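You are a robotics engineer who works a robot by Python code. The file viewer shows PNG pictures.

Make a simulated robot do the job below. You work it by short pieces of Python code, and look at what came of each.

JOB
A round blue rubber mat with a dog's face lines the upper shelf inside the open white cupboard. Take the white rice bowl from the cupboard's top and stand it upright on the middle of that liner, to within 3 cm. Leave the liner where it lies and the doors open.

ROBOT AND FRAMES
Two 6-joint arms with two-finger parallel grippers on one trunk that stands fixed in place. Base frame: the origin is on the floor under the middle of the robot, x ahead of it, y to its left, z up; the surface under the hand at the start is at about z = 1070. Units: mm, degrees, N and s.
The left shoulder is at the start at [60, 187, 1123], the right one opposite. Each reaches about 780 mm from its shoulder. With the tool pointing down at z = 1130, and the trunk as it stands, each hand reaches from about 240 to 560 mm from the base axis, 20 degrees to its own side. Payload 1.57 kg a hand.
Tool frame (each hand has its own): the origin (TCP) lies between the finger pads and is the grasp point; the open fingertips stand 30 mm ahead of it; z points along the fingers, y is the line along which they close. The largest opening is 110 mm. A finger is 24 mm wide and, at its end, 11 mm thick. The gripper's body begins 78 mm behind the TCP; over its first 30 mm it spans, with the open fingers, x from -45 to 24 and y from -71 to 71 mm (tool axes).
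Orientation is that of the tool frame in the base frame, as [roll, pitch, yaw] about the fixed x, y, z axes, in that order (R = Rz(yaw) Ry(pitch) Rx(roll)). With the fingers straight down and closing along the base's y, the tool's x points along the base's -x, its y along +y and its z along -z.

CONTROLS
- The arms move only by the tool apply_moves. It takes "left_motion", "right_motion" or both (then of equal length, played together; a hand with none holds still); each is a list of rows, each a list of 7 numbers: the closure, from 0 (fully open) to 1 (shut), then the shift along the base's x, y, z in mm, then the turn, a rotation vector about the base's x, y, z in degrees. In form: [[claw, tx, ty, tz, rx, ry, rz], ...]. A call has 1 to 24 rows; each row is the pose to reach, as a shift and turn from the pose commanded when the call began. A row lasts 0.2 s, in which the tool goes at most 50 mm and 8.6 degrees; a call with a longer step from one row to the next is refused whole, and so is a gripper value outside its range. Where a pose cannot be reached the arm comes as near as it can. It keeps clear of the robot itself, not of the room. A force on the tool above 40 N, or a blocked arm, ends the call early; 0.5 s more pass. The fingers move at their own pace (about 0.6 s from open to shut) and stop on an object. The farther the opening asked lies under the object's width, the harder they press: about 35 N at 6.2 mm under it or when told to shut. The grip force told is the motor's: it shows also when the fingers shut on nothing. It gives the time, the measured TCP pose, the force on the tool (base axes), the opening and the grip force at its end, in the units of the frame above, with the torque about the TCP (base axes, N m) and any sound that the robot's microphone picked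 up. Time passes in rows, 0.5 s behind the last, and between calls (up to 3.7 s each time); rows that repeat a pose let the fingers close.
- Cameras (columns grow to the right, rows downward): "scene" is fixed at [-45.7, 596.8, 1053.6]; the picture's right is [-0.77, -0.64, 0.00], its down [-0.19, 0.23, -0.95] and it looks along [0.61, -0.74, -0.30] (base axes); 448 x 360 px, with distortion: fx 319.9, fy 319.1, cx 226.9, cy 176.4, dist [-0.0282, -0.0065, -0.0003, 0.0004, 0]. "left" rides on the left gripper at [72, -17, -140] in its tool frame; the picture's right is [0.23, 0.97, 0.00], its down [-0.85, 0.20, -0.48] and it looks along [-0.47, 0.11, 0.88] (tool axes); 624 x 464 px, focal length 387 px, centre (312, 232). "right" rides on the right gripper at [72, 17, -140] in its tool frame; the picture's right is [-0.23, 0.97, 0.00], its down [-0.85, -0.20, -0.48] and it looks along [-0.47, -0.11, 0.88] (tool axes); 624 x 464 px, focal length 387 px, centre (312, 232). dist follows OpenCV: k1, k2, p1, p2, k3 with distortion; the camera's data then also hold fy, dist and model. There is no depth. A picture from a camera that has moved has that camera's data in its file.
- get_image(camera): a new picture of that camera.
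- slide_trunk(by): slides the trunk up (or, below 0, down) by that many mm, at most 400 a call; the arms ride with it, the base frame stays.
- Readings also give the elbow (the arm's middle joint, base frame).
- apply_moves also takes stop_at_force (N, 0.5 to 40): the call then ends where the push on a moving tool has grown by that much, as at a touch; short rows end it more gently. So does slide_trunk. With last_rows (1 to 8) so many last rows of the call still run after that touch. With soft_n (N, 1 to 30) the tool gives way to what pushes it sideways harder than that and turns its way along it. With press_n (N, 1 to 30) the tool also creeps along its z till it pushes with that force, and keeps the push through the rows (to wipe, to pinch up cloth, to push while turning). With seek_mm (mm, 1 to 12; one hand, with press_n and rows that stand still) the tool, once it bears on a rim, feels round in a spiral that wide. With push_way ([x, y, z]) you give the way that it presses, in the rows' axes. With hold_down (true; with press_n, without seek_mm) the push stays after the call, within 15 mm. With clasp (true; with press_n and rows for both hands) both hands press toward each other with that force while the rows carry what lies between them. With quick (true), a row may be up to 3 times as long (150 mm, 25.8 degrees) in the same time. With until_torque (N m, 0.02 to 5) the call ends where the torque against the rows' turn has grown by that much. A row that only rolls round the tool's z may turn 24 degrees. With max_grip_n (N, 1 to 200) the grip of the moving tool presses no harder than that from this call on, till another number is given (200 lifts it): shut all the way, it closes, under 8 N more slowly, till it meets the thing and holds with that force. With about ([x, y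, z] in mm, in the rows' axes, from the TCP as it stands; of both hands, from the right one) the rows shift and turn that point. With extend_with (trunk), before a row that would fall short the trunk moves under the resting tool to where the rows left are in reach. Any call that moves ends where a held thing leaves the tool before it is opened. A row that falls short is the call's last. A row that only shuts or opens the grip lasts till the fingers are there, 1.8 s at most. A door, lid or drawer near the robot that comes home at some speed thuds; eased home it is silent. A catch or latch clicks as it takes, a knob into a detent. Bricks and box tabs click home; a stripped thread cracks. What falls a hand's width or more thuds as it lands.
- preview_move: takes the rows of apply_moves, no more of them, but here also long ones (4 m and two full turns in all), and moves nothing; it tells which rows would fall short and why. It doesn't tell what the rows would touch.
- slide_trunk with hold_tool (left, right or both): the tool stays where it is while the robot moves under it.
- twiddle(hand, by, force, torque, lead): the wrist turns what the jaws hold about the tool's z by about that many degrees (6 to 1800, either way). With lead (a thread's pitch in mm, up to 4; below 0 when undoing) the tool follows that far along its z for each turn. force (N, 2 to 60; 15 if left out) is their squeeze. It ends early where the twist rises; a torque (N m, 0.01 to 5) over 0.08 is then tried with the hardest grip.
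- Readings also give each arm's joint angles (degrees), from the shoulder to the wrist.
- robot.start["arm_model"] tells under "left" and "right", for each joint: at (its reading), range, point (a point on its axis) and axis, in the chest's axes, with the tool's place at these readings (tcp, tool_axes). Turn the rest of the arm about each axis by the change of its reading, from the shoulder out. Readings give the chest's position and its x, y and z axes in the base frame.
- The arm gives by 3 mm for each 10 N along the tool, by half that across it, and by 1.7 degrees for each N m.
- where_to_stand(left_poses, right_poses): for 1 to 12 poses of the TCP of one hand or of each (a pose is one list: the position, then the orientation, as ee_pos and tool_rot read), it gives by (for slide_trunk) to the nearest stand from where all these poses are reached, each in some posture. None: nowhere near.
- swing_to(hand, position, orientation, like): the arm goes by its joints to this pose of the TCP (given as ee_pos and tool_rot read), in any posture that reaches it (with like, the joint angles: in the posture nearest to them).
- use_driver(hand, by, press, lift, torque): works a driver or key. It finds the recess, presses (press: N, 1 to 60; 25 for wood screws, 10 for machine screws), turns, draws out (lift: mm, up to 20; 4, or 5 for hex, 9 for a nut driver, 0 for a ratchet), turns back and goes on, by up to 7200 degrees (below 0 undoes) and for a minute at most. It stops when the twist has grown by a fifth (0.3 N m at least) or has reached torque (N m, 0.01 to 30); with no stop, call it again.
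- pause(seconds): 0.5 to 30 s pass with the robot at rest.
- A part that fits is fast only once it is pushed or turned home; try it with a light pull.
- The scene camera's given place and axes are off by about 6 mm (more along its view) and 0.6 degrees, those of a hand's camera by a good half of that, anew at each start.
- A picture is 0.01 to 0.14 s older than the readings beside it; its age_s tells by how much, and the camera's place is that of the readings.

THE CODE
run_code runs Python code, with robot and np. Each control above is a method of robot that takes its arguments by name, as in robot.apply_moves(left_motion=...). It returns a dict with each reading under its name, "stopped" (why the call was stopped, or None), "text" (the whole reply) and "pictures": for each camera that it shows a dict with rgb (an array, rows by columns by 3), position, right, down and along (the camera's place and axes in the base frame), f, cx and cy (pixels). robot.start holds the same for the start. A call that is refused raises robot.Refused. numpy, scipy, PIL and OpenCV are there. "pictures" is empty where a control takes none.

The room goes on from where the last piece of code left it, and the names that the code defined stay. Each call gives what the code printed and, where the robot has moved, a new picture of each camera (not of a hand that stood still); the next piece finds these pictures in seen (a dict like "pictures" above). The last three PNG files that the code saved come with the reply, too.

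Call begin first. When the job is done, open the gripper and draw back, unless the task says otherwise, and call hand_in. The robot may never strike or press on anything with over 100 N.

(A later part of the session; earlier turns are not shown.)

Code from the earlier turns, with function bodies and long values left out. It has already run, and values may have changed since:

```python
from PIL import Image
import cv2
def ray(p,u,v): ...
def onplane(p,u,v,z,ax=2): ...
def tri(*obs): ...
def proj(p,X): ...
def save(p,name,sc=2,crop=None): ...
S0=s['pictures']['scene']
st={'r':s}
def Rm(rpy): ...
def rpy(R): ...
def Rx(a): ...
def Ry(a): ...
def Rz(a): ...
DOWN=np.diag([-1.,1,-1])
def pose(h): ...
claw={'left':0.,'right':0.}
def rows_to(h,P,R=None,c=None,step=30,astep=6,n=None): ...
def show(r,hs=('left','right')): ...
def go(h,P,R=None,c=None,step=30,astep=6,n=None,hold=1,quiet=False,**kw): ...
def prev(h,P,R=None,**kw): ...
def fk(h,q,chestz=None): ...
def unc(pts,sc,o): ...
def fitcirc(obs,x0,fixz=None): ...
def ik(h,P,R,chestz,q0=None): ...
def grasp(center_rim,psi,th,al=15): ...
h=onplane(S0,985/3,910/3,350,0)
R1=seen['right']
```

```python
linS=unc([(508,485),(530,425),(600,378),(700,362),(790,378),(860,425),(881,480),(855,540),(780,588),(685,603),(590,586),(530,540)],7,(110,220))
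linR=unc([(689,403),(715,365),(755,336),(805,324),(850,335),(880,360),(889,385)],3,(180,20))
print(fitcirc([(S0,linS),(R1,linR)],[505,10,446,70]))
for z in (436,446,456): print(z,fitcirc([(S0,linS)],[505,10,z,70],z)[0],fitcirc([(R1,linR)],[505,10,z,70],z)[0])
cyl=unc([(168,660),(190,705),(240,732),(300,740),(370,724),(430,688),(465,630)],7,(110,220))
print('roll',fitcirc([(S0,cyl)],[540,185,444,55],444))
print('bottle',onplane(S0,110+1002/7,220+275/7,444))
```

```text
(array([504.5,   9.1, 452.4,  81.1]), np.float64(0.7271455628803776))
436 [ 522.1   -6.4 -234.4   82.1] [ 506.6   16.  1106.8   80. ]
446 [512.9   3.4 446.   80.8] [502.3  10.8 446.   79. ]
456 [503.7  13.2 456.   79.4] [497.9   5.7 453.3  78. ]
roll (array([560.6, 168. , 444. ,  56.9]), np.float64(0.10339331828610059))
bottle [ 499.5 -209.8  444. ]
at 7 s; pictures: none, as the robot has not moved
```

```python
def seg(a,b,n=15): return np.linspace(a,b,n)
def body(P,R):
    g=[[x,y,z] for x in np.linspace(-45,24,4) for y in np.linspace(-75,75,7) for z in(-78,-108,-150)]
    g+=[[72+x,-17+y,-140+z] for x in(-20,25) for y in(-25,25) for z in(-20,20)]
    return P+np.array(g)@R.T
def check(path,th,q0=None,n=4):
    q=q0
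    for (a,b) in zip(path[:-1],path[1:]):
        for t in np.linspace(0,1,n+1)[1:]:
            w=np.array(a,float)*(1-t)+np.array(b,float)*t
            P,R=grasp(w[:3],w[3],th);q,e,pts=ik('left',P,R,w[4],q)
            L=np.vstack([seg(pts[i],pts[i+1]) for i in(1,3,4,5)]+[seg(pts[2],pts[3])])
            dtop=np.hypot(np.maximum(357-L[:,0],0),np.maximum(np.abs(L[:,2]-788)-10,0)).min()
            B=body(P,R);dro=(np.hypot(B[:,0]-556,B[:,1]-171)-57).min()
            print(w,'q',q,'e%.0f'%e,'top %.0f roll %.0f'%(dtop,dro),'wr',pts[5],'Bx %.0f Bz %.0f'%(B[:,0].max(),B[:,2].min()))
path=[(677,-10,920,-12,1020),(677,-10,855,-12,1020),(660,15,915,-15,1020),(450,0,915,-32,1020),(350,-60,915,-45,1020),(275,-140,915,-55,1020),(275,-140,550,-55,655),(400,-50,535,-20,655),(505,9,525,10,655),(505,9,508,10,655)]
check(path,38,[-6,60,0,60,50,22,-44],2)
```

```text
[ 677.   -10.   887.5  -12.  1020. ] q [ -7.2  55.2   0.   61.9  32.1  28.7 -23.3] e0 top 221 roll -16 wr [ 548.4  124.8 1071.9] Bx 692 Bz 913
[ 677.  -10.  855.  -12. 1020.] q [ -7.2  58.4   0.   63.1  37.   25.1 -28.8] e0 top 188 roll -16 wr [ 548.4  124.8 1039.4] Bx 692 Bz 880
[ 668.5    2.5  885.   -13.5 1020. ] q [ -5.4  53.8   0.   65.4  37.   28.6 -30.7] e0 top 218 roll -23 wr [ 543.4  140.6 1069.4] Bx 687 Bz 910
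[ 660.   15.  915.  -15. 1020.] q [ -3.6  49.8   0.   66.4  36.4  32.8 -31.8] e0 top 248 roll -31 wr [ 538.6  156.4 1099.4] Bx 683 Bz 940
[ 555.     7.5  915.   -23.5 1020. ] q [ -3.1  33.7   0.   97.7  59.6  28.1 -64.3] e0 top 248 roll -50 wr [ 455.8  165.3 1099.3] Bx 600 Bz 940
[ 450.    0.  915.  -32. 1020.] q [ -2.9  21.1   0.  120.6  74.7  29.7 -88.7] e0 top 248 roll -4 wr [ 375.2  170.7 1099.3] Bx 516 Bz 940
[ 400.   -30.   915.   -38.5 1020. ] q [ -7.7  16.9   0.  127.6  78.7  30.  -94.9] e0 top 248 roll 45 wr [ 344.9  148.1 1099.3] Bx 481 Bz 940
[ 350.  -60.  915.  -45. 1020.] q [-13.9  13.3   0.  133.5  82.5  29.8 -99.4] e0 top 249 roll 93 wr [ 315.5  123.1 1099.3] Bx 445 Bz 940
[ 312.5 -100.   915.   -50.  1020. ] q [ -23.3   12.     0.   135.5   87.1   27.4 -100.4] e0 top 252 roll 138 wr [ 294.    85.5 1099.3] Bx 417 Bz 940
[ 275. -140.  915.  -55. 1020.] q [ -33.3   12.     0.   135.5   91.2   24.7 -100.4] e0 top 258 roll 188 wr [ 272.8   46.4 1099.3] Bx 389 Bz 940
[ 275.  -140.   732.5  -55.   837.5] q [ -33.3   12.     0.   135.5   91.2   24.7 -100.4] e0 top 97 roll 188 wr [272.8  46.4 916.8] Bx 389 Bz 758
[ 275. -140.  550.  -55.  655.] q [ -33.3   12.     0.   135.5   91.2   24.7 -100.4] e0 top 95 roll 188 wr [272.8  46.4 734.3] Bx 389 Bz 575
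[337.5 -95.  542.5 -37.5 655. ] q [ -25.4   11.6    0.   138.8  108.4   20.3 -110.1] e0 top 93 roll 135 wr [279.3  82.1 726.8] Bx 416 Bz 568
[400. -50. 535. -20. 655.] q [ -20.2   13.6    0.   138.4  132.6   16.  -124.2] e0 top 85 roll 84 wr [291.3 101.4 719.3] Bx 436 Bz 560
[452.5 -20.5 530.   -5.  655. ] q [ -19.1   16.9    0.   134.4  164.    11.9 -144. ] e2 top 71 roll 57 wr [309.9  99.8 715. ] Bx 449 Bz 555
[505.   9. 525.  10. 655.] q [ -14.5   21.2    0.   125.7  164.     5.2 -135.8] e21 top 38 roll 38 wr [349.7 111.2 717.9] Bx 487 Bz 550
[505.    9.  516.5  10.  655. ] q [ -14.3   22.6    0.   126.   164.     6.9 -136. ] e22 top 41 roll 38 wr [350.5 112.5 709.7] Bx 487 Bz 542
[505.   9. 508.  10. 655.] q [ -14.    24.1    0.   126.2  164.     8.6 -136.3] e23 top 42 roll 38 wr [351.3 113.9 701.4] Bx 487 Bz 533
at 7 s; pictures: none, as the robot has not moved
```

```python
for cz in (1040,1080):
    path=[(677,-10,920,-15,cz),(677,-10,855,-15,cz),(660,15,915,-18,cz),(450,0,915,-32,cz),(350,-70,915,-34,cz),(268,-165,915,-30,cz),(268,-165,550,-30,cz-365),(400,-60,535,-5,cz-365),(505,9,525,12,cz-365),(505,9,508,12,cz-365)]
    check(path,40,[-6,60,0,60,-130,-22,130],2);print()
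print('beam',onplane(S0,918/3,480/3,250,1),onplane(S0,930/3,330/3,250,1))
```

```text
[ 677.   -10.   887.5  -15.  1040. ] q [  -6.4   57.5    0.    63.3 -138.2  -26.   144.2] e0 top 217 roll -12 wr [ 548.4  131.6 1066.4] Bx 696 Bz 910
[ 677.  -10.  855.  -15. 1040.] q [  -6.4   61.1    0.    63.6 -132.1  -23.2  137.5] e0 top 184 roll -12 wr [ 548.4  131.6 1033.9] Bx 696 Bz 878
[ 668.5    2.5  885.   -16.5 1040. ] q [  -4.6   56.3    0.    66.5 -133.1  -26.6  136.6] e0 top 214 roll -21 wr [ 543.7  147.4 1063.9] Bx 692 Bz 908
[ 660.   15.  915.  -18. 1040.] q [  -2.8   52.     0.    68.  -134.8  -30.5  136.6] e0 top 244 roll -27 wr [ 539.   163.1 1093.9] Bx 687 Bz 938
[ 555.     7.5  915.   -25.  1040. ] q [  -2.5   36.2    0.   100.  -108.2  -26.9  101.3] e0 top 244 roll -50 wr [ 453.   169.3 1094. ] Bx 600 Bz 938
[ 450.    0.  915.  -32. 1040.] q [ -2.5  24.    0.  123.7 -90.8 -29.3  75.5] e0 top 244 roll -3 wr [ 368.5  173.  1094. ] Bx 513 Bz 938
[ 400.  -35.  915.  -33. 1040.] q [-10.2  18.2   0.  134.4 -74.9 -26.6  64.1] e0 top 244 roll 57 wr [ 321.6  139.4 1094. ] Bx 465 Bz 938
[ 350.  -70.  915.  -34. 1040.] q [-20.6  13.4   0.  143.1 -55.7 -24.5  52.1] e0 top 250 roll 117 wr [ 274.6  105.8 1094. ] Bx 418 Bz 938
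[ 309.  -117.5  915.   -32.  1040. ] q [-37.9  11.1   0.  146.9 -21.5 -21.1  34.5] e0 top 263 roll 180 wr [ 227.5   55.6 1093.9] Bx 372 Bz 938
[ 268. -165.  915.  -30. 1040.] q [-56.3  11.8   0.  145.8  17.8 -20.3  12.7] e0 top 284 roll 245 wr [ 180.6    5.2 1093.9] Bx 326 Bz 938
[ 268.  -165.   732.5  -30.   857.5] q [-56.3  11.8   0.  145.8  17.8 -20.3  12.7] e0 top 157 roll 245 wr [180.6   5.2 911.4] Bx 326 Bz 755
[ 268. -165.  550.  -30.  675.] q [-56.3  11.8   0.  145.8  17.8 -20.3  12.7] e0 top 176 roll 245 wr [180.6   5.2 728.9] Bx 326 Bz 573
[ 334.  -112.5  542.5  -17.5  675. ] q [-44.9  13.2   0.  146.8  17.9 -22.8  13.7] e0 top 150 roll 180 wr [211.8  34.7 721.4] Bx 360 Bz 565
[400. -60. 535.  -5. 675.] q [-34.3  16.7   0.  143.9  20.8 -23.5  12.6] e0 top 122 roll 124 wr [248.8  57.3 713.9] Bx 393 Bz 558
[452.5 -25.5 530.    3.5 675. ] q [-27.6  20.8   0.  137.9  25.6 -22.    9.2] e0 top 90 roll 84 wr [285.7  68.1 708.9] Bx 432 Bz 553
[505.   9. 525.  12. 675.] q [-22.4  25.7   0.  129.9  35.6 -20.    1.7] e0 top 57 roll 47 wr [326.1  77.  703.9] Bx 484 Bz 548
[505.    9.  516.5  12.  675. ] q [-22.4  27.3   0.  130.1  32.9 -21.4   4.5] e0 top 59 roll 47 wr [326.1  76.9 695.4] Bx 484 Bz 539
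[505.   9. 508.  12. 675.] q [-22.4  28.9   0.  130.2  30.6 -22.9   7. ] e0 top 60 roll 47 wr [326.1  76.9 686.9] Bx 484 Bz 531

[ 677.   -10.   887.5  -15.  1080. ] q [  -6.4   62.     0.    63.5 -130.6  -22.6  135.9] e0 top 217 roll -12 wr [ 548.4  131.6 1066.4] Bx 696 Bz 910
[ 677.  -10.  855.  -15. 1080.] q [  -6.4   66.3    0.    62.5 -124.2  -20.7  129. ] e0 top 184 roll -12 wr [ 548.4  131.6 1033.9] Bx 696 Bz 878
[ 668.5    2.5  885.   -16.5 1080. ] q [  -4.6   61.     0.    66.6 -125.1  -23.5  127.8] e0 top 214 roll -21 wr [ 543.7  147.4 1063.9] Bx 692 Bz 908
[ 660.   15.  915.  -18. 1080.] q [  -2.8   56.2    0.    69.3 -127.3  -26.9  128. ] e0 top 244 roll -27 wr [ 539.   163.1 1093.9] Bx 687 Bz 938
[ 555.     7.5  915.   -25.  1080. ] q [ -2.5  41.5   0.  101.  -95.5 -25.5  87.2] e0 top 244 roll -50 wr [ 453.   169.3 1094. ] Bx 600 Bz 938
[ 450.    0.  915.  -32. 1080.] q [ -2.5  30.8   0.  124.8 -76.9 -30.2  59.4] e0 top 244 roll -3 wr [ 368.5  173.1 1094. ] Bx 513 Bz 938
[ 400.  -35.  915.  -33. 1080.] q [-10.2  26.2   0.  135.7 -59.1 -30.3  46.1] e0 top 244 roll 57 wr [ 321.6  139.5 1094. ] Bx 465 Bz 938
[ 350.  -70.  915.  -34. 1080.] q [-20.6  22.7   0.  144.4 -40.7 -31.7  35.2] e0 top 250 roll 117 wr [ 274.6  105.8 1093.9] Bx 418 Bz 938
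[ 309.  -117.5  915.   -32.  1080. ] q [-37.8  21.    0.  147.  -15.7 -29.8  27.8] e4 top 264 roll 180 wr [ 232.2   52.4 1096.4] Bx 372 Bz 938
[ 268. -165.  915.  -30. 1080.] q [-56.3  21.6   0.  147.   12.  -30.9  19.2] e1 top 284 roll 245 wr [ 180.9    4.5 1094.3] Bx 326 Bz 938
[ 268.  -165.   732.5  -30.   897.5] q [-56.3  21.6   0.  147.   12.  -30.9  19.2] e1 top 157 roll 245 wr [180.9   4.5 911.8] Bx 326 Bz 755
[ 268. -165.  550.  -30.  715.] q [-56.3  21.6   0.  147.   12.  -30.9  19.2] e1 top 176 roll 245 wr [180.9   4.5 729.3] Bx 326 Bz 573
[ 334.  -112.5  542.5  -17.5  715. ] q [-45.   23.2   0.  147.   13.2 -32.   19.2] e3 top 147 roll 180 wr [214.5  31.7 723.1] Bx 360 Bz 565
[400. -60. 535.  -5. 715.] q [-34.3  26.3   0.  144.6  14.9 -33.4  19.3] e0 top 116 roll 124 wr [248.8  57.3 713.9] Bx 393 Bz 558
[452.5 -25.5 530.    3.5 715. ] q [-27.7  29.6   0.  138.4  18.6 -30.6  17. ] e0 top 83 roll 84 wr [285.7  68.1 708.9] Bx 432 Bz 553
[505.   9. 525.  12. 715.] q [-22.4  33.5   0.  130.2  26.  -27.   12.1] e0 top 49 roll 47 wr [326.1  76.9 703.9] Bx 484 Bz 548
[505.    9.  516.5  12.  715. ] q [-22.4  35.2   0.  130.1  24.7 -28.4  13.6] e0 top 50 roll 47 wr [326.1  76.9 695.4] Bx 484 Bz 539
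[505.   9. 508.  12. 715.] q [-22.4  36.9   0.  129.9  23.5 -29.8  14.9] e0 top 50 roll 47 wr [326.1  76.9 686.9] Bx 484 Bz 531

beam [116.6 250.  956.8] [ 116.4  250.  1016. ]
at 7 s; pictures: none, as the robot has not moved
```

```python
TH=38
r=go('left',[500,200,1070],Rz(-10)@Ry(-25)@DOWN)
Pp,Rp=grasp((570,110,1050),-15,TH)
q1,e,pts=ik('left',Pp,Rp,st['r']['chest position'][2],[0,40,0,80,-130,-30,130]);print(Pp,rpy(Rp),q1,e)
q0=np.array(st['r']['left_joint angles'])
for t in np.linspace(0,1,7): print(fk('left',q0+(q1-q0)*t)[0][-1])
```

```text
stopped: None t 8.7 chest [0.4, -0.2, 1123.0]
left ('ee_pos', [499.9, 198.9, 1069.7]) ('tool_rot', [179.7, 25.1, 169.4]) ('ft_force', [0.8, 0.1, 0.2]) ('wrist_torque', [0.02, -0.04, 0.0]) ('grip_width', 109.9) ('finger_force', 0.1) ('joint angles', [5.0, 15.0, 0.0, 106.0, 10.9, 35.0, -23.1]) ('elbow', [163.0, 197.9, 1389.3])
  >> left joints allow a turn about the tool's z of: [150.0, -190.0]
[ 580.3  164.8 1049.4] [-161.2   36.5  176.4] [   9.3   30.1    0.    95.8 -127.7  -33.7  121.3] 2.8331678844084773e-13
[ 498.3  199.1 1070.8]
[ 542.5  256.2 1084.5]
[ 588.6  276.6 1110.9]
[ 624.4  260.7 1129.8]
[ 638.3  222.  1126.6]
[ 623.4  182.6 1097.1]
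[ 580.3  164.8 1049.4]
at 9 s; pictures: scene, left
```

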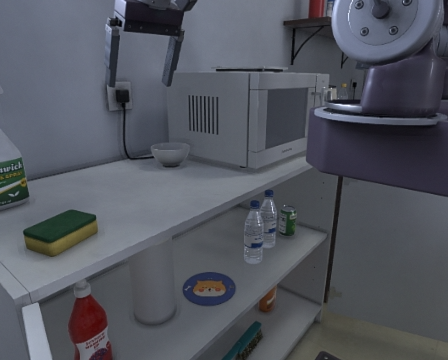

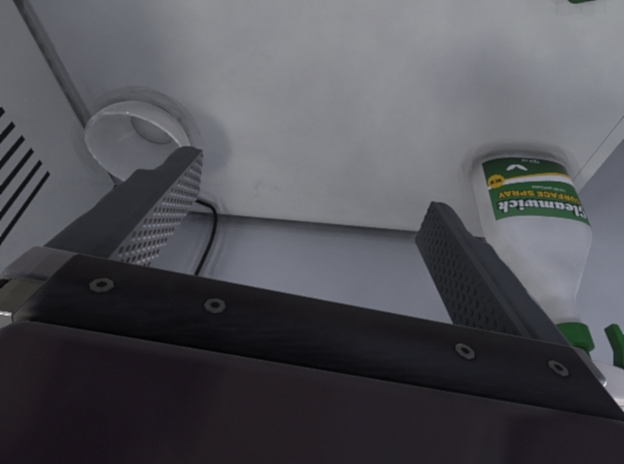

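```python
r=go('left',[470,150,1085],Rz(-12)@Ry(-25)@DOWN,quiet=True)
Pp,Rp=grasp((540,70,1070),-18,TH)
q1,e,pts=ik('left',Pp,Rp,st['r']['chest position'][2],[0,40,0,80,-130,-30,130]);print(Pp,rpy(Rp),q1,e)
q0=np.array(st['r']['left_joint angles'])
print([fk('left',q0+(q1-q0)*t)[0][-1] for t in np.linspace(0,1,7)])
r=robot.swing_to(hand='left',position=list(map(float,Pp)),orientation=list(map(float,rpy(Rp))),like=list(map(float,q1)));st['r']=r;show(r)
```

```text
[ 553.1  124.1 1069.4] [-161.2   36.5  173.4] [   4.7   23.5    0.   101.9 -128.5  -33.   123.5] 8.486305133835694e-14
[array([ 468.5,  151.3, 1086. ]), array([ 521. ,  202.5, 1103.4]), array([ 569. ,  218.3, 1131. ]), array([ 602.3,  201.5, 1149.7]), array([ 612.4,  166.4, 1145.9]), array([ 595.3,  133.9, 1116.4]), array([ 553.1,  124.1, 1069.4])]
stopped: None t 13.0 chest [0.6, -0.2, 1123.0]
left ('ee_pos', [553.2, 124.1, 1069.8]) ('tool_rot', [-161.0, 36.5, 173.6]) ('ft_force', [0.5, 0.5, 0.1]) ('wrist_torque', [0.04, 0.05, 0.0]) ('grip_width', 109.9) ('finger_force', 0.1) ('joint angles', [4.9, 23.0, 0.0, 102.3, -128.1, -33.1, 123.2]) ('elbow', [201.4, 198.3, 1373.0])
right ('ee_pos', [248.5, -370.6, 1111.5]) ('tool_rot', [-179.9, 9.8, -155.1]) ('ft_force', [-1.1, -0.4, 0.5]) ('wrist_torque', [0.04, 0.03, 0.0]) ('grip_width', 109.7) ('finger_force', 0.0) ('joint angles', [53.1, -5.9, 0.0, 117.1, 10.4, 67.1, -81.8]) ('elbow', [64.9, -189.8, 1411.5])
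at 13 s; pictures: scene, left
```

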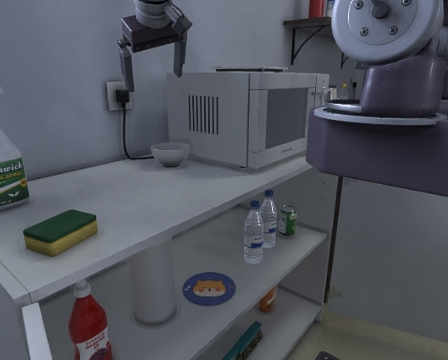

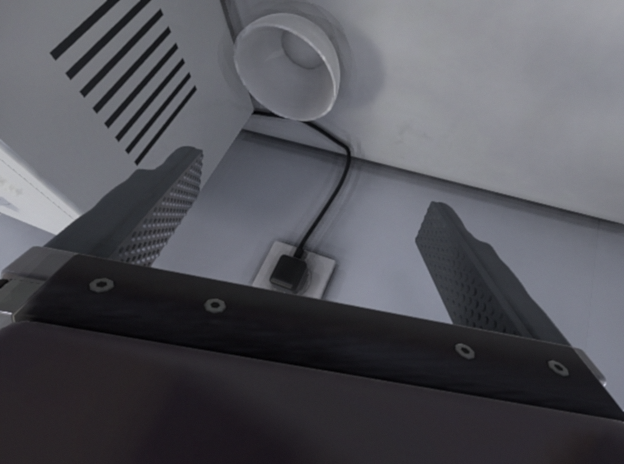

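```python
L2=seen['left']
r=robot.slide_trunk(by=-85);st['r']=r;show(r)
def multi(h,poses,c):
    return [rows_to(h,P,R,c=c,n=1)[0] for P,R in poses]
way=[((677,-10,855),-15),((660,15,915),-18),((450,0,915),-32),((350,-80,915),-36),((310,-130,915),-35),((270,-180,915),-33)]
r=robot.preview_move(left_motion=multi('left',[grasp(c,p,TH) for c,p in way],0.6));print(r['text'])
```

```text
stopped: None t 14.6 chest [-0.2, -0.3, 1038.6]
left ('ee_pos', [553.8, 123.3, 985.4]) ('tool_rot', [-161.0, 36.5, 173.6]) ('ft_force', [0.6, -0.9, -0.1]) ('wrist_torque', [-0.01, 0.01, -0.01]) ('grip_width', 109.9) ('finger_force', 0.0) ('joint angles', [4.9, 23.1, 0.0, 102.3, -128.0, -33.0, 123.0]) ('elbow', [203.0, 196.1, 1287.3])
right ('ee_pos', [248.6, -370.9, 1025.4]) ('tool_rot', [-179.9, 9.8, -155.1]) ('ft_force', [0.6, -0.1, 0.8]) ('wrist_torque', [0.01, -0.03, 0.03]) ('grip_width', 109.7) ('finger_force', 0.1) ('joint angles', [53.2, -5.9, 0.0, 117.2, 10.5, 66.9, -81.9]) ('elbow', [63.0, -188.7, 1324.0])
every row is in reach
at 15 s; pictures: scene, right, left
```

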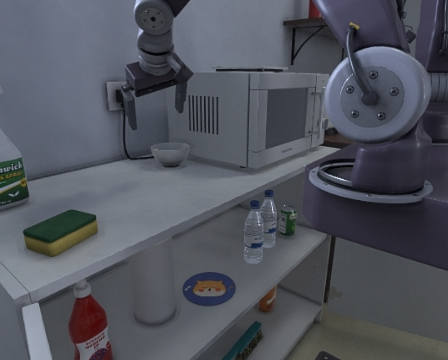

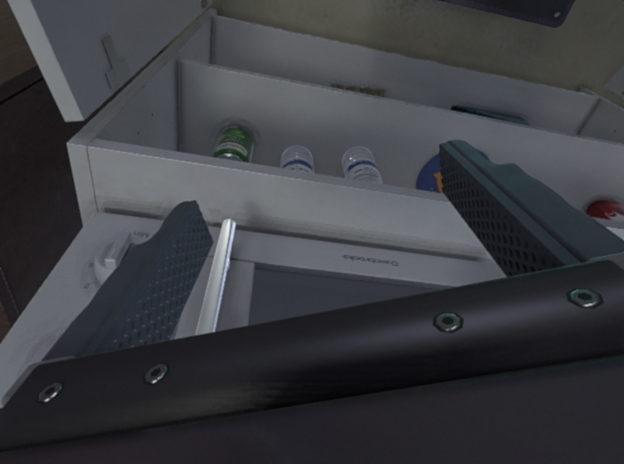

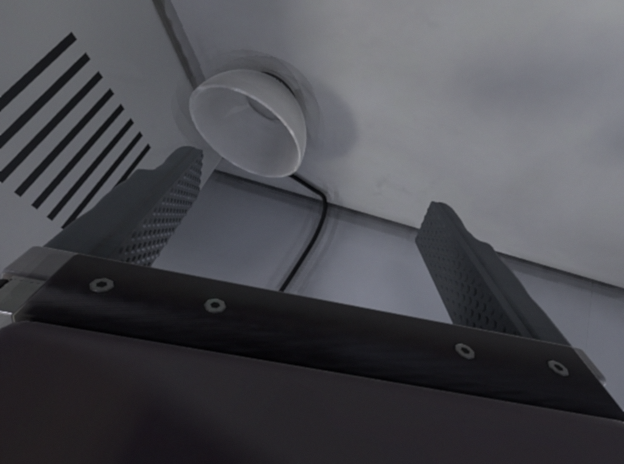

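```python
L3=seen['left']
bowl=np.array([677.5,-10.5,855]);PSI=-15
Pg,Rg=grasp(bowl,PSI,TH)
r=go('left',Pg-75*Rg[:,2],Rg,c=0.5,step=20,hold=2)
def overlay(p,c,rad,name,sc=2,Rb=np.eye(3),extra=()):
    im=cv2.resize(p['rgb'],None,fx=sc,fy=sc,interpolation=cv2.INTER_CUBIC)
    t=np.linspace(0,2*np.pi,60)
    for (cc,rr,col) in [(c,rad,(255,0,0))]+list(extra):
        C=np.array(cc)+np.c_[rr*np.cos(t),rr*np.sin(t),0*t]@Rb.T
        for u,v in (proj(p,C)+.5)*sc: cv2.circle(im,(int(u),int(v)),1,col,-1)
    Image.fromarray(im).save(name)
```

```text
stopped: None t 16.6 chest [0.2, -0.5, 1038.5]
left ('ee_pos', [645.7, 71.8, 910.7]) ('tool_rot', [-161.4, 36.3, 176.0]) ('ft_force', [-0.3, 0.6, -0.5]) ('wrist_torque', [0.0, 0.01, 0.02]) ('grip_width', 55.4) ('finger_force', 0.1) ('joint angles', [-3.6, 46.3, 0.0, 78.2, -134.1, -26.6, 137.0]) ('elbow', [287.7, 174.0, 1214.0])
  >> left joints allow a turn about the tool's z of: [310.0, -30.0]
at 17 s; pictures: scene, left
```

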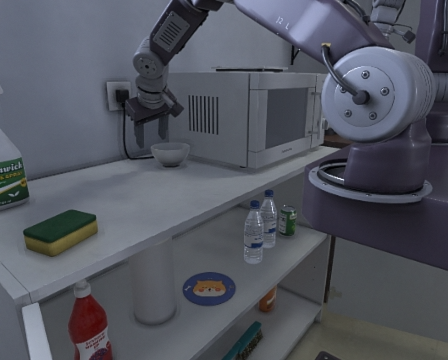

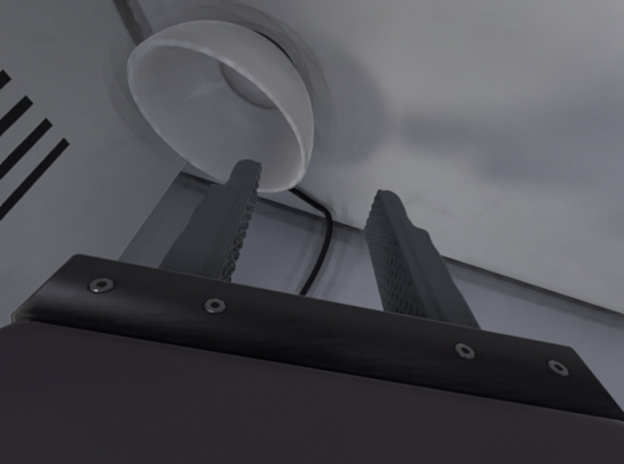

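```python
L4=seen['left']
overlay(L4,bowl,57,'a.png');overlay(L3,bowl,57,'b.png')
```

```text
at 17 s; pictures: a.png, b.png
```

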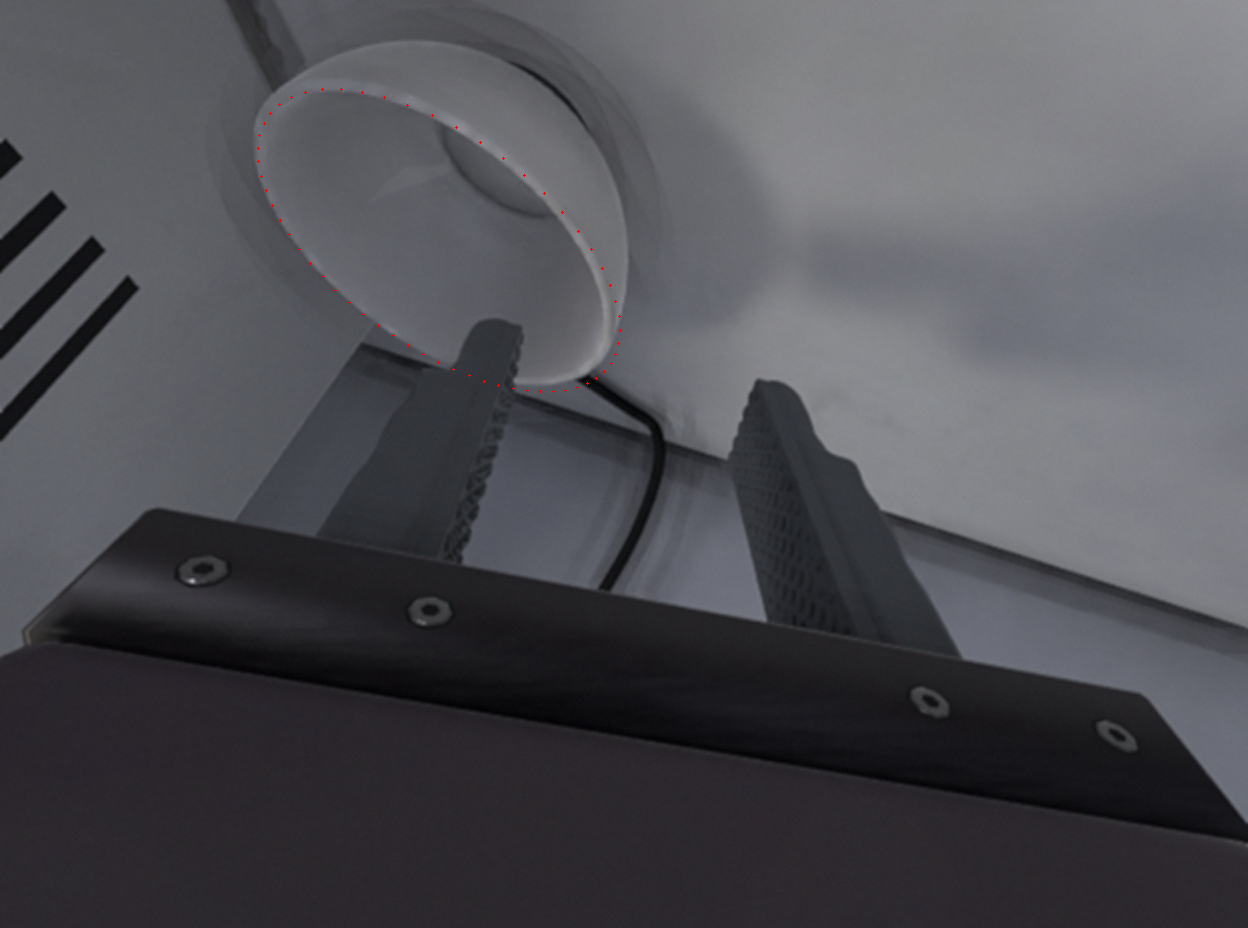

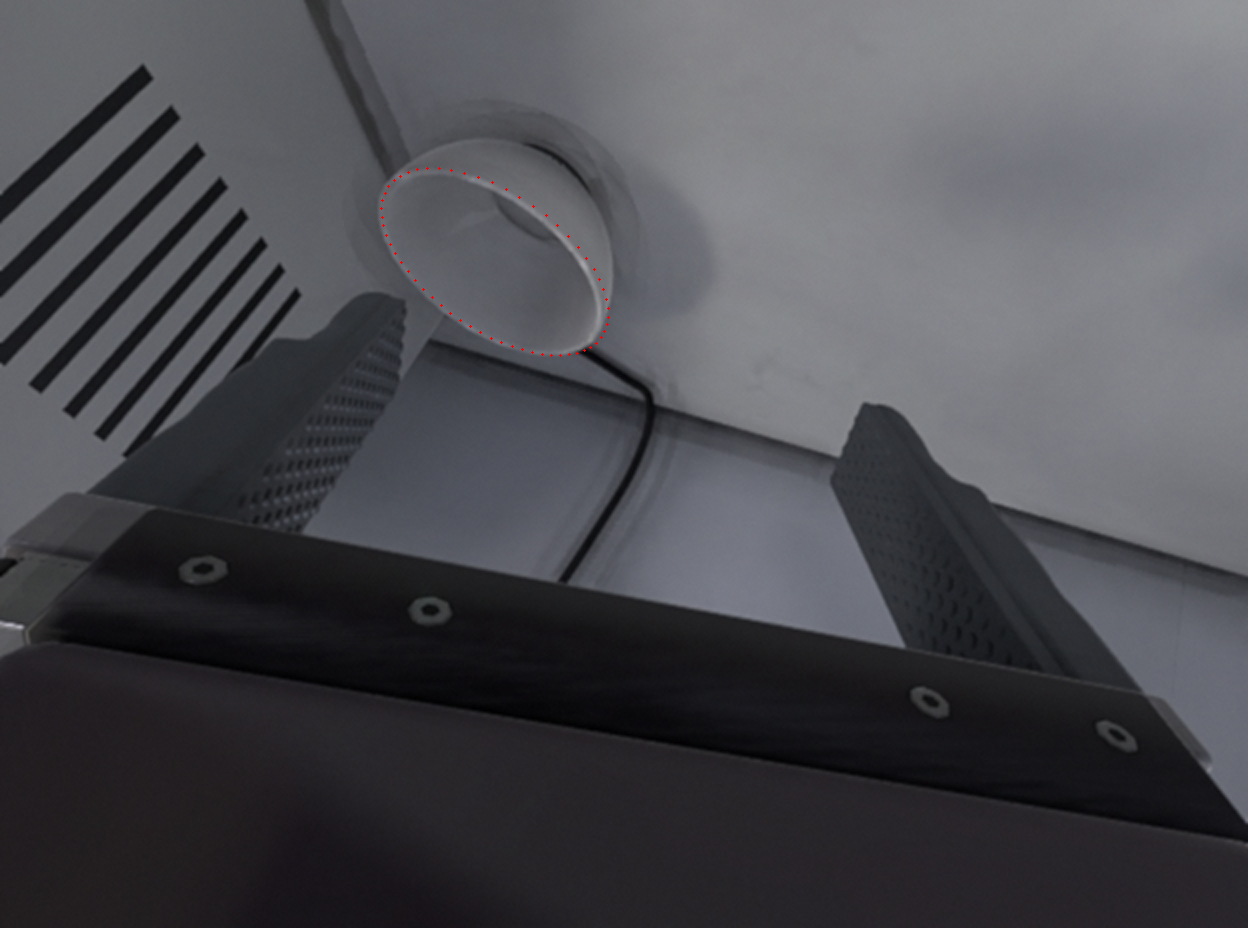

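```python
bowl=np.array([677,-12,854.5])
Pg,Rg=grasp(bowl,PSI,TH);print(Pg)
r=go('left',Pg,Rg,c=0.6,step=6,hold=2,stop_at_force=4)
```

```text
[687.3  42.8 853.9]
stopped: None t 20.8 chest [1.7, -1.5, 1037.8]
left ('ee_pos', [687.7, 43.2, 853.2]) ('tool_rot', [-161.1, 36.4, 176.8]) ('ft_force', [0.4, -0.6, 0.9]) ('wrist_torque', [-0.01, 0.01, 0.02]) ('grip_width', 44.1) ('finger_force', 0.0) ('joint angles', [-6.6, 61.6, 0.0, 60.7, -138.9, -26.2, 144.8]) ('elbow', [323.0, 157.7, 1146.7])
  >> left joints allow a turn about the tool's z of: [310.0, -20.0]
at 21 s; pictures: scene, left
```

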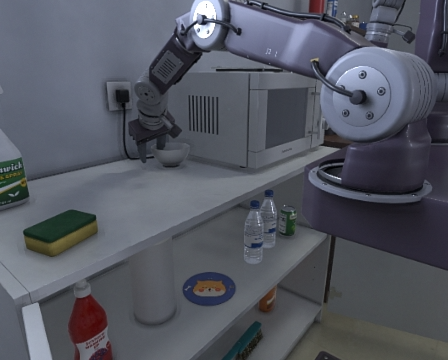

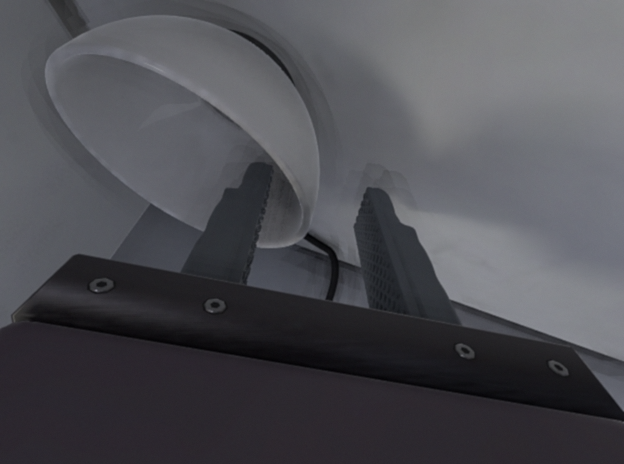

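```python
L5=seen['left']
rows=[[c,0,0,0,0,0,0] for c in (0.68,0.75,0.8,0.85,0.88,0.91,0.94,1,1,1)]
r=robot.apply_moves(left_motion=rows,max_grip_n=30);st['r']=r;claw['left']=1.;show(r,('left',))
```

```text
stopped: None t 23.9 chest [1.7, -1.4, 1037.8]
left ('ee_pos', [687.0, 42.5, 854.1]) ('tool_rot', [-161.7, 36.6, 176.4]) ('ft_force', [0.2, 0.6, 0.4]) ('wrist_torque', [0.06, -0.01, 0.0]) ('grip_width', 14.3) ('finger_force', 25.1) ('joint angles', [-6.9, 61.6, 0.0, 60.6, -139.7, -25.8, 145.4]) ('elbow', [326.7, 153.0, 1145.9])
  >> left joints allow a turn about the tool's z of: [310.0, -20.0]
at 24 s; pictures: scene, left
```

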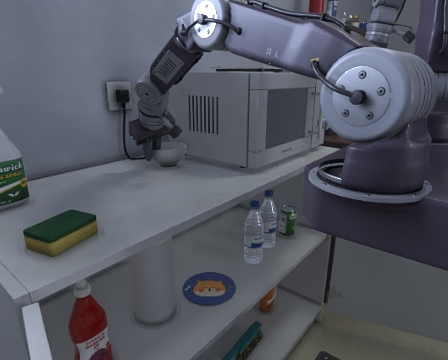

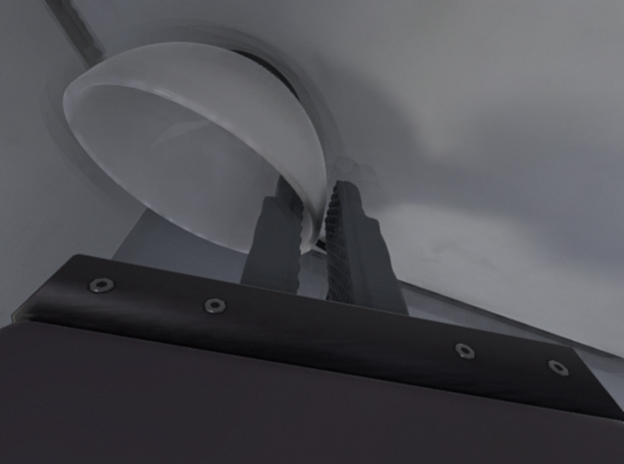

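```python
L6=seen['left']
p,R=pose('left')
r=go('left',p+[-2,3,25],R,step=5,hold=4)
L7=seen['left'] if False else r['pictures'].get('left',None)
```

```text
stopped: None t 26.5 chest [1.8, -1.5, 1037.8]
left ('ee_pos', [686.7, 45.5, 880.0]) ('tool_rot', [-161.5, 36.5, 176.7]) ('ft_force', [0.8, 0.2, 0.8]) ('wrist_torque', [-0.03, -0.01, 0.04]) ('grip_width', 3.4) ('finger_force', 34.4) ('joint angles', [-6.6, 58.3, 0.0, 61.3, -142.7, -28.0, 148.8]) ('elbow', [319.5, 157.0, 1159.7])
  >> left joints allow a turn about the tool's z of: [320.0, -20.0]
at 27 s; pictures: scene, left
```

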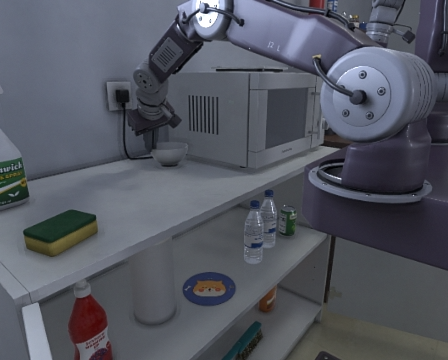

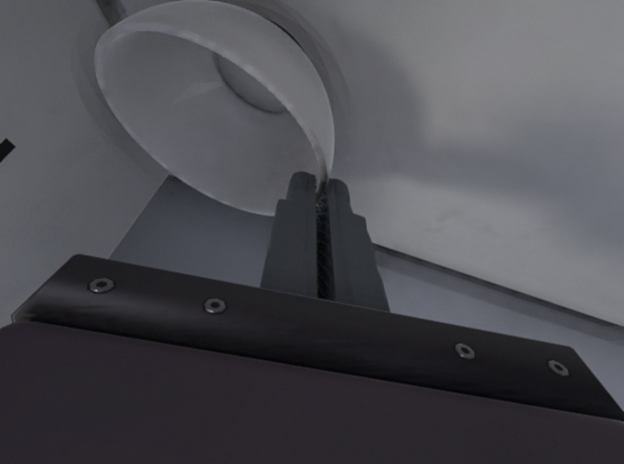

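```python
L7=seen['left'];S7=seen['scene'];P7,R7=pose('left')
save(L7,'a.png',4,(40,20,360,290));save(S7,'b.png',12,(125,110,205,180))
```

```text
at 27 s; pictures: a.png, b.png
```

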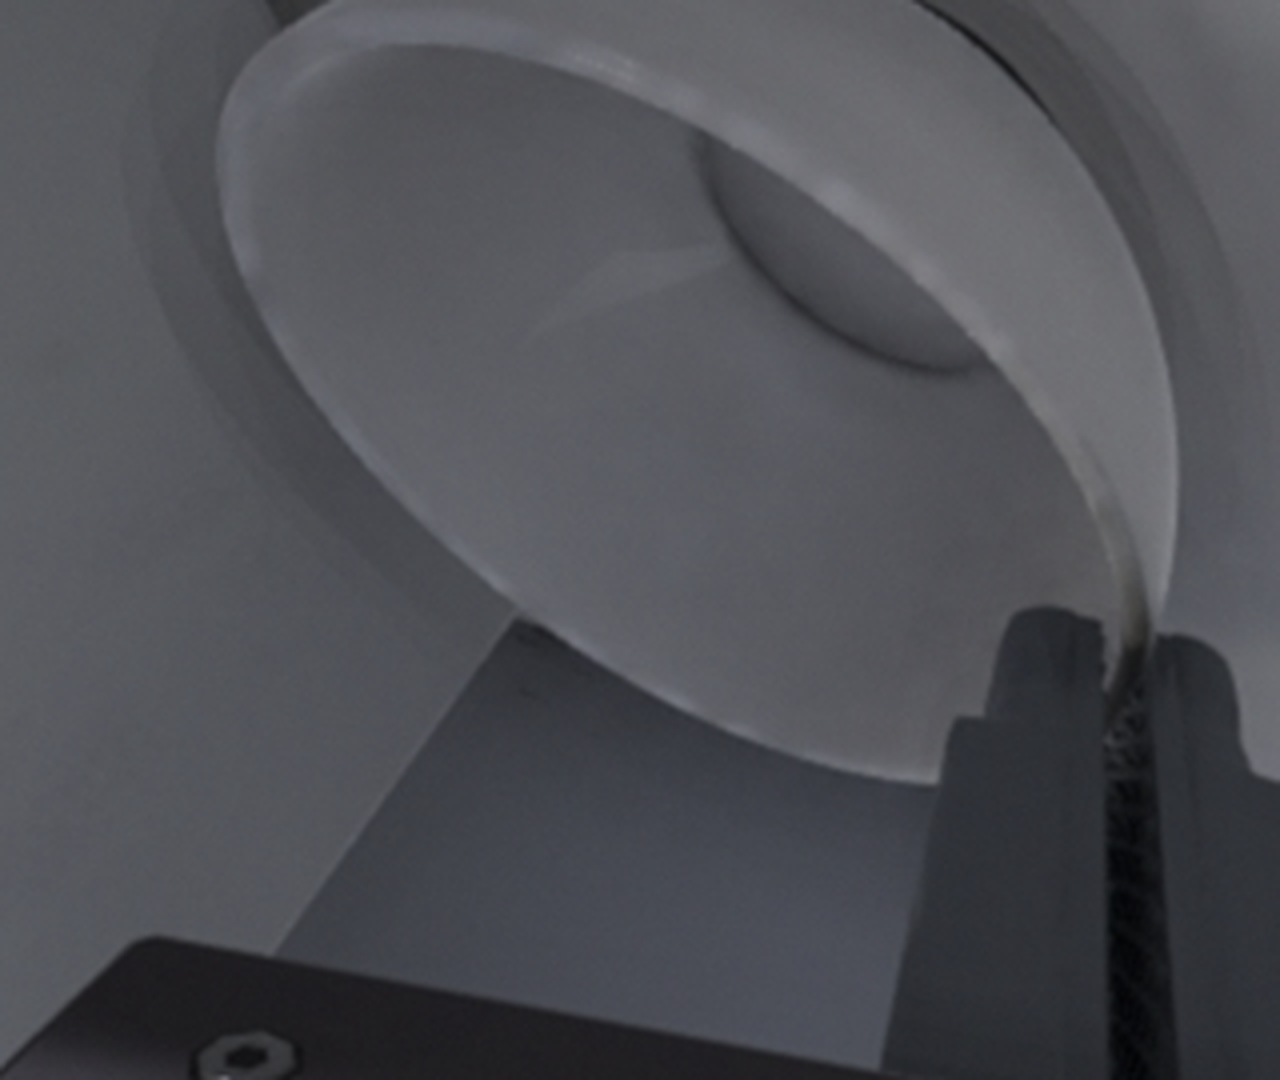

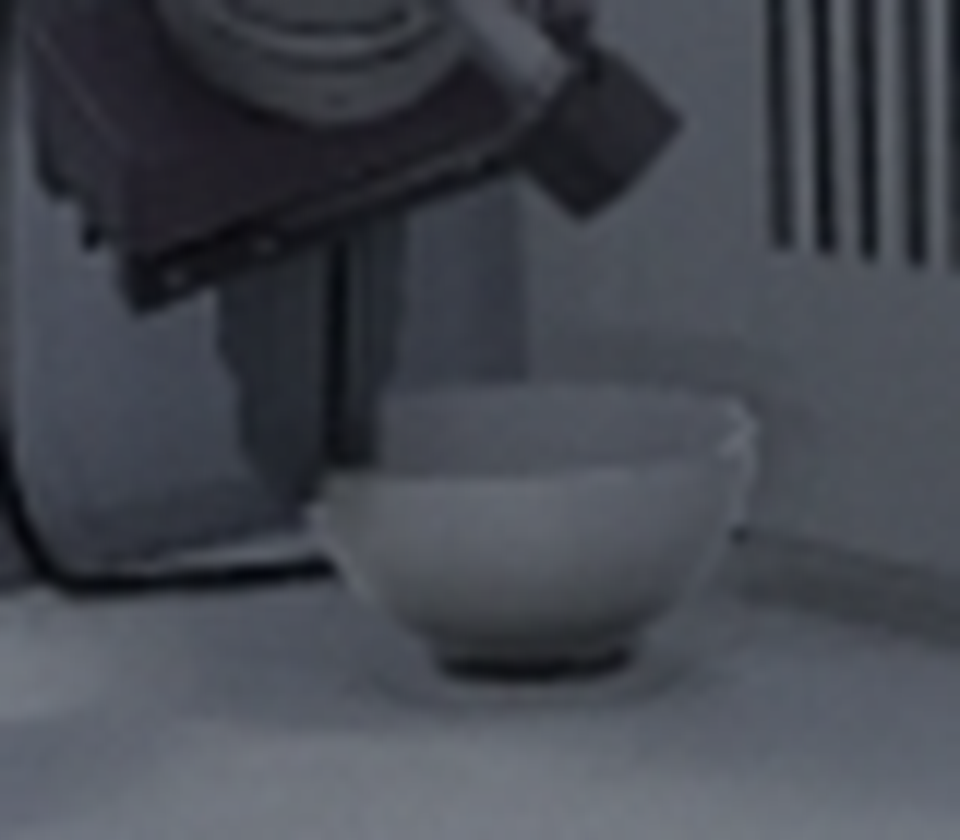

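```python
save(L5,'a.png',3,(30,0,420,300));save(L6,'b.png',3,(30,0,420,300))
print(r['text'])
```

```text
t: 26.5
left_ee_pos: [686.7, 45.5, 880.0]
left_tool_rot: [-161.5, 36.5, 176.7]
left_ft_force: [0.8, 0.2, 0.8]
left_mean force: [0.38, -0.14, 0.44]
left_wrist_torque: [-0.03, -0.01, 0.04]
left_grip_width: 3.4
left_finger_force: 34.4
left_joint angles: [-6.6, 58.3, 0.0, 61.3, -142.7, -28.0, 148.8]
left_elbow: [319.5, 157.0, 1159.7]
right_ee_pos: [250.4, -370.7, 1025.1]
right_tool_rot: [-179.9, 9.8, -155.1]
right_ft_force: [-0.2, -0.7, -0.9]
right_mean force: [0.18, -0.31, -0.08]
right_wrist_torque: [0.0, 0.01, -0.01]
right_grip_width: 109.7
right_finger_force: 0.1
right_joint angles: [53.0, -5.8, 0.0, 117.2, 10.5, 66.9, -81.8]
right_elbow: [63.3, -193.4, 1324.5]
left joints allow a turn about the tool's z of: [320.0, -20.0]
trunk travel left (down, up): [-566.0, 424.0]
chest position: [1.8, -1.5, 1037.8]
chest axes: [[1.0, 0.0, -0.0012], [0.0, 1.0, 0.0006], [0.0012, -0.0006, 1.0]]
at 27 s; pictures: a.png, b.png
```

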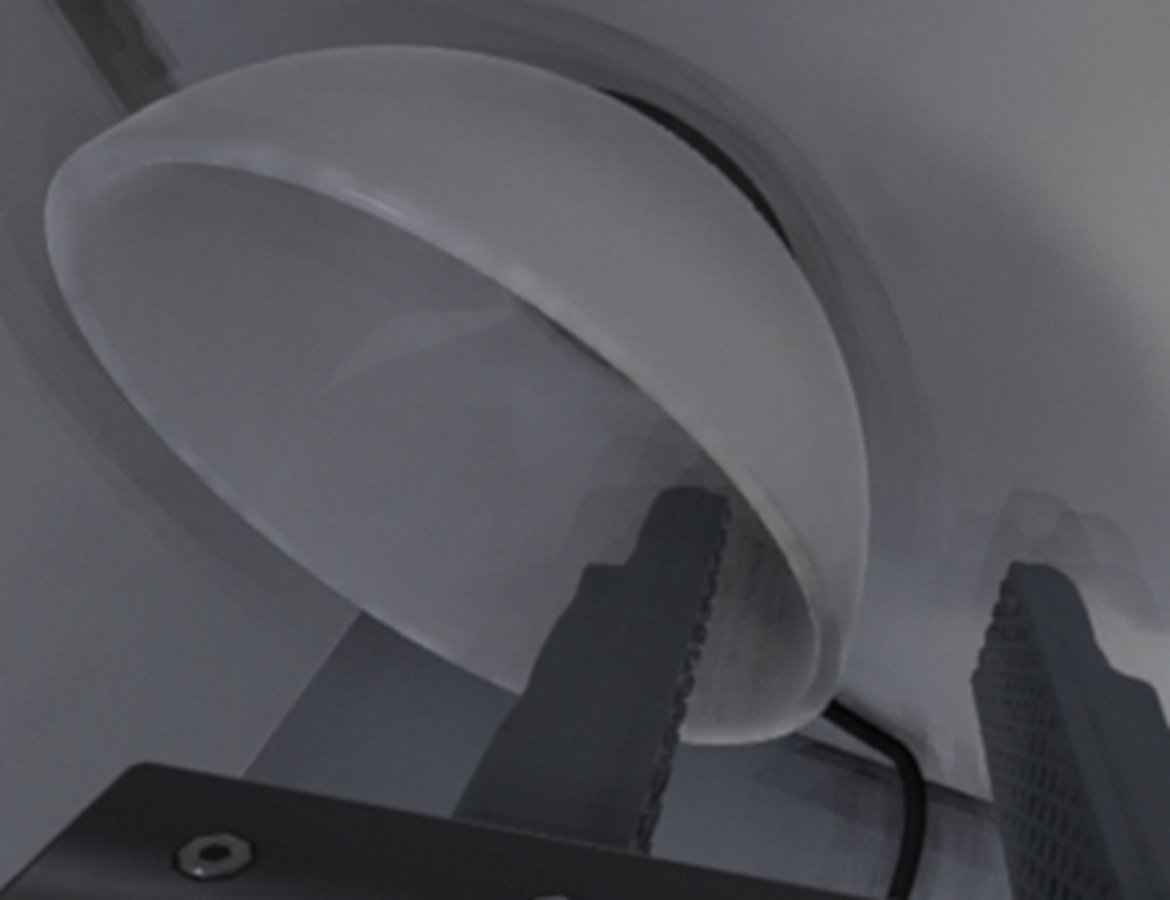

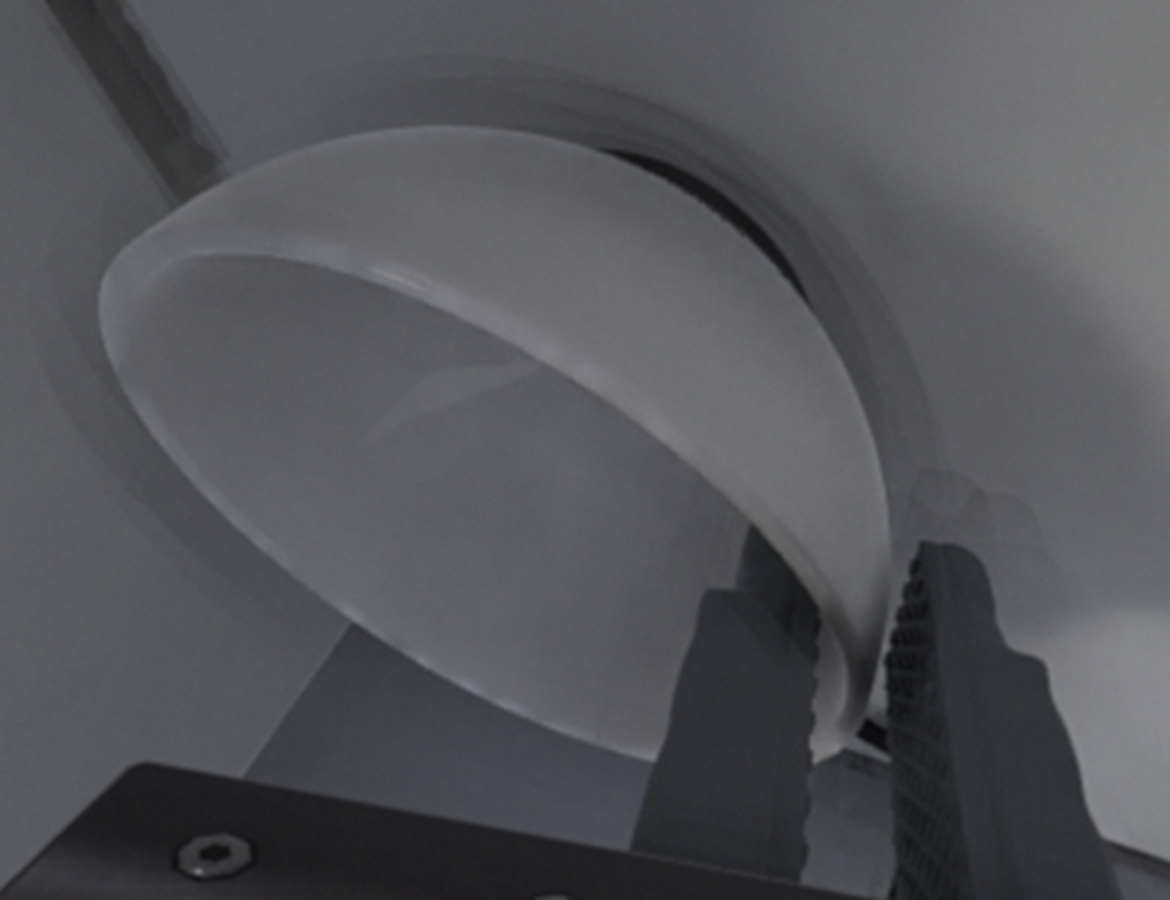

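```python
rows=[[c,0,0,0,0,0,0] for c in (0.9,0.8,0.7,0.65,0.65,0.65)]
r=robot.apply_moves(left_motion=rows,max_grip_n=200);st['r']=r;claw['left']=.65;show(r,('left',))
L8=robot.get_image(camera='left')['pictures']['left']
overlay(L8,bowl,56.5,'a.png',3)
```

```text
stopped: None t 28.7 chest [1.7, -1.5, 1037.8]
left ('ee_pos', [686.5, 44.7, 877.9]) ('tool_rot', [-161.3, 36.6, 176.9]) ('ft_force', [0.2, -0.4, -0.7]) ('wrist_torque', [-0.02, 0.01, -0.03]) ('grip_width', 38.4) ('finger_force', 0.0) ('joint angles', [-6.5, 58.4, 0.0, 61.5, -141.9, -27.9, 148.1]) ('elbow', [319.5, 157.0, 1159.7])
  >> left joints allow a turn about the tool's z of: [320.0, -20.0]
at 29 s; pictures: scene, left, a.png
```

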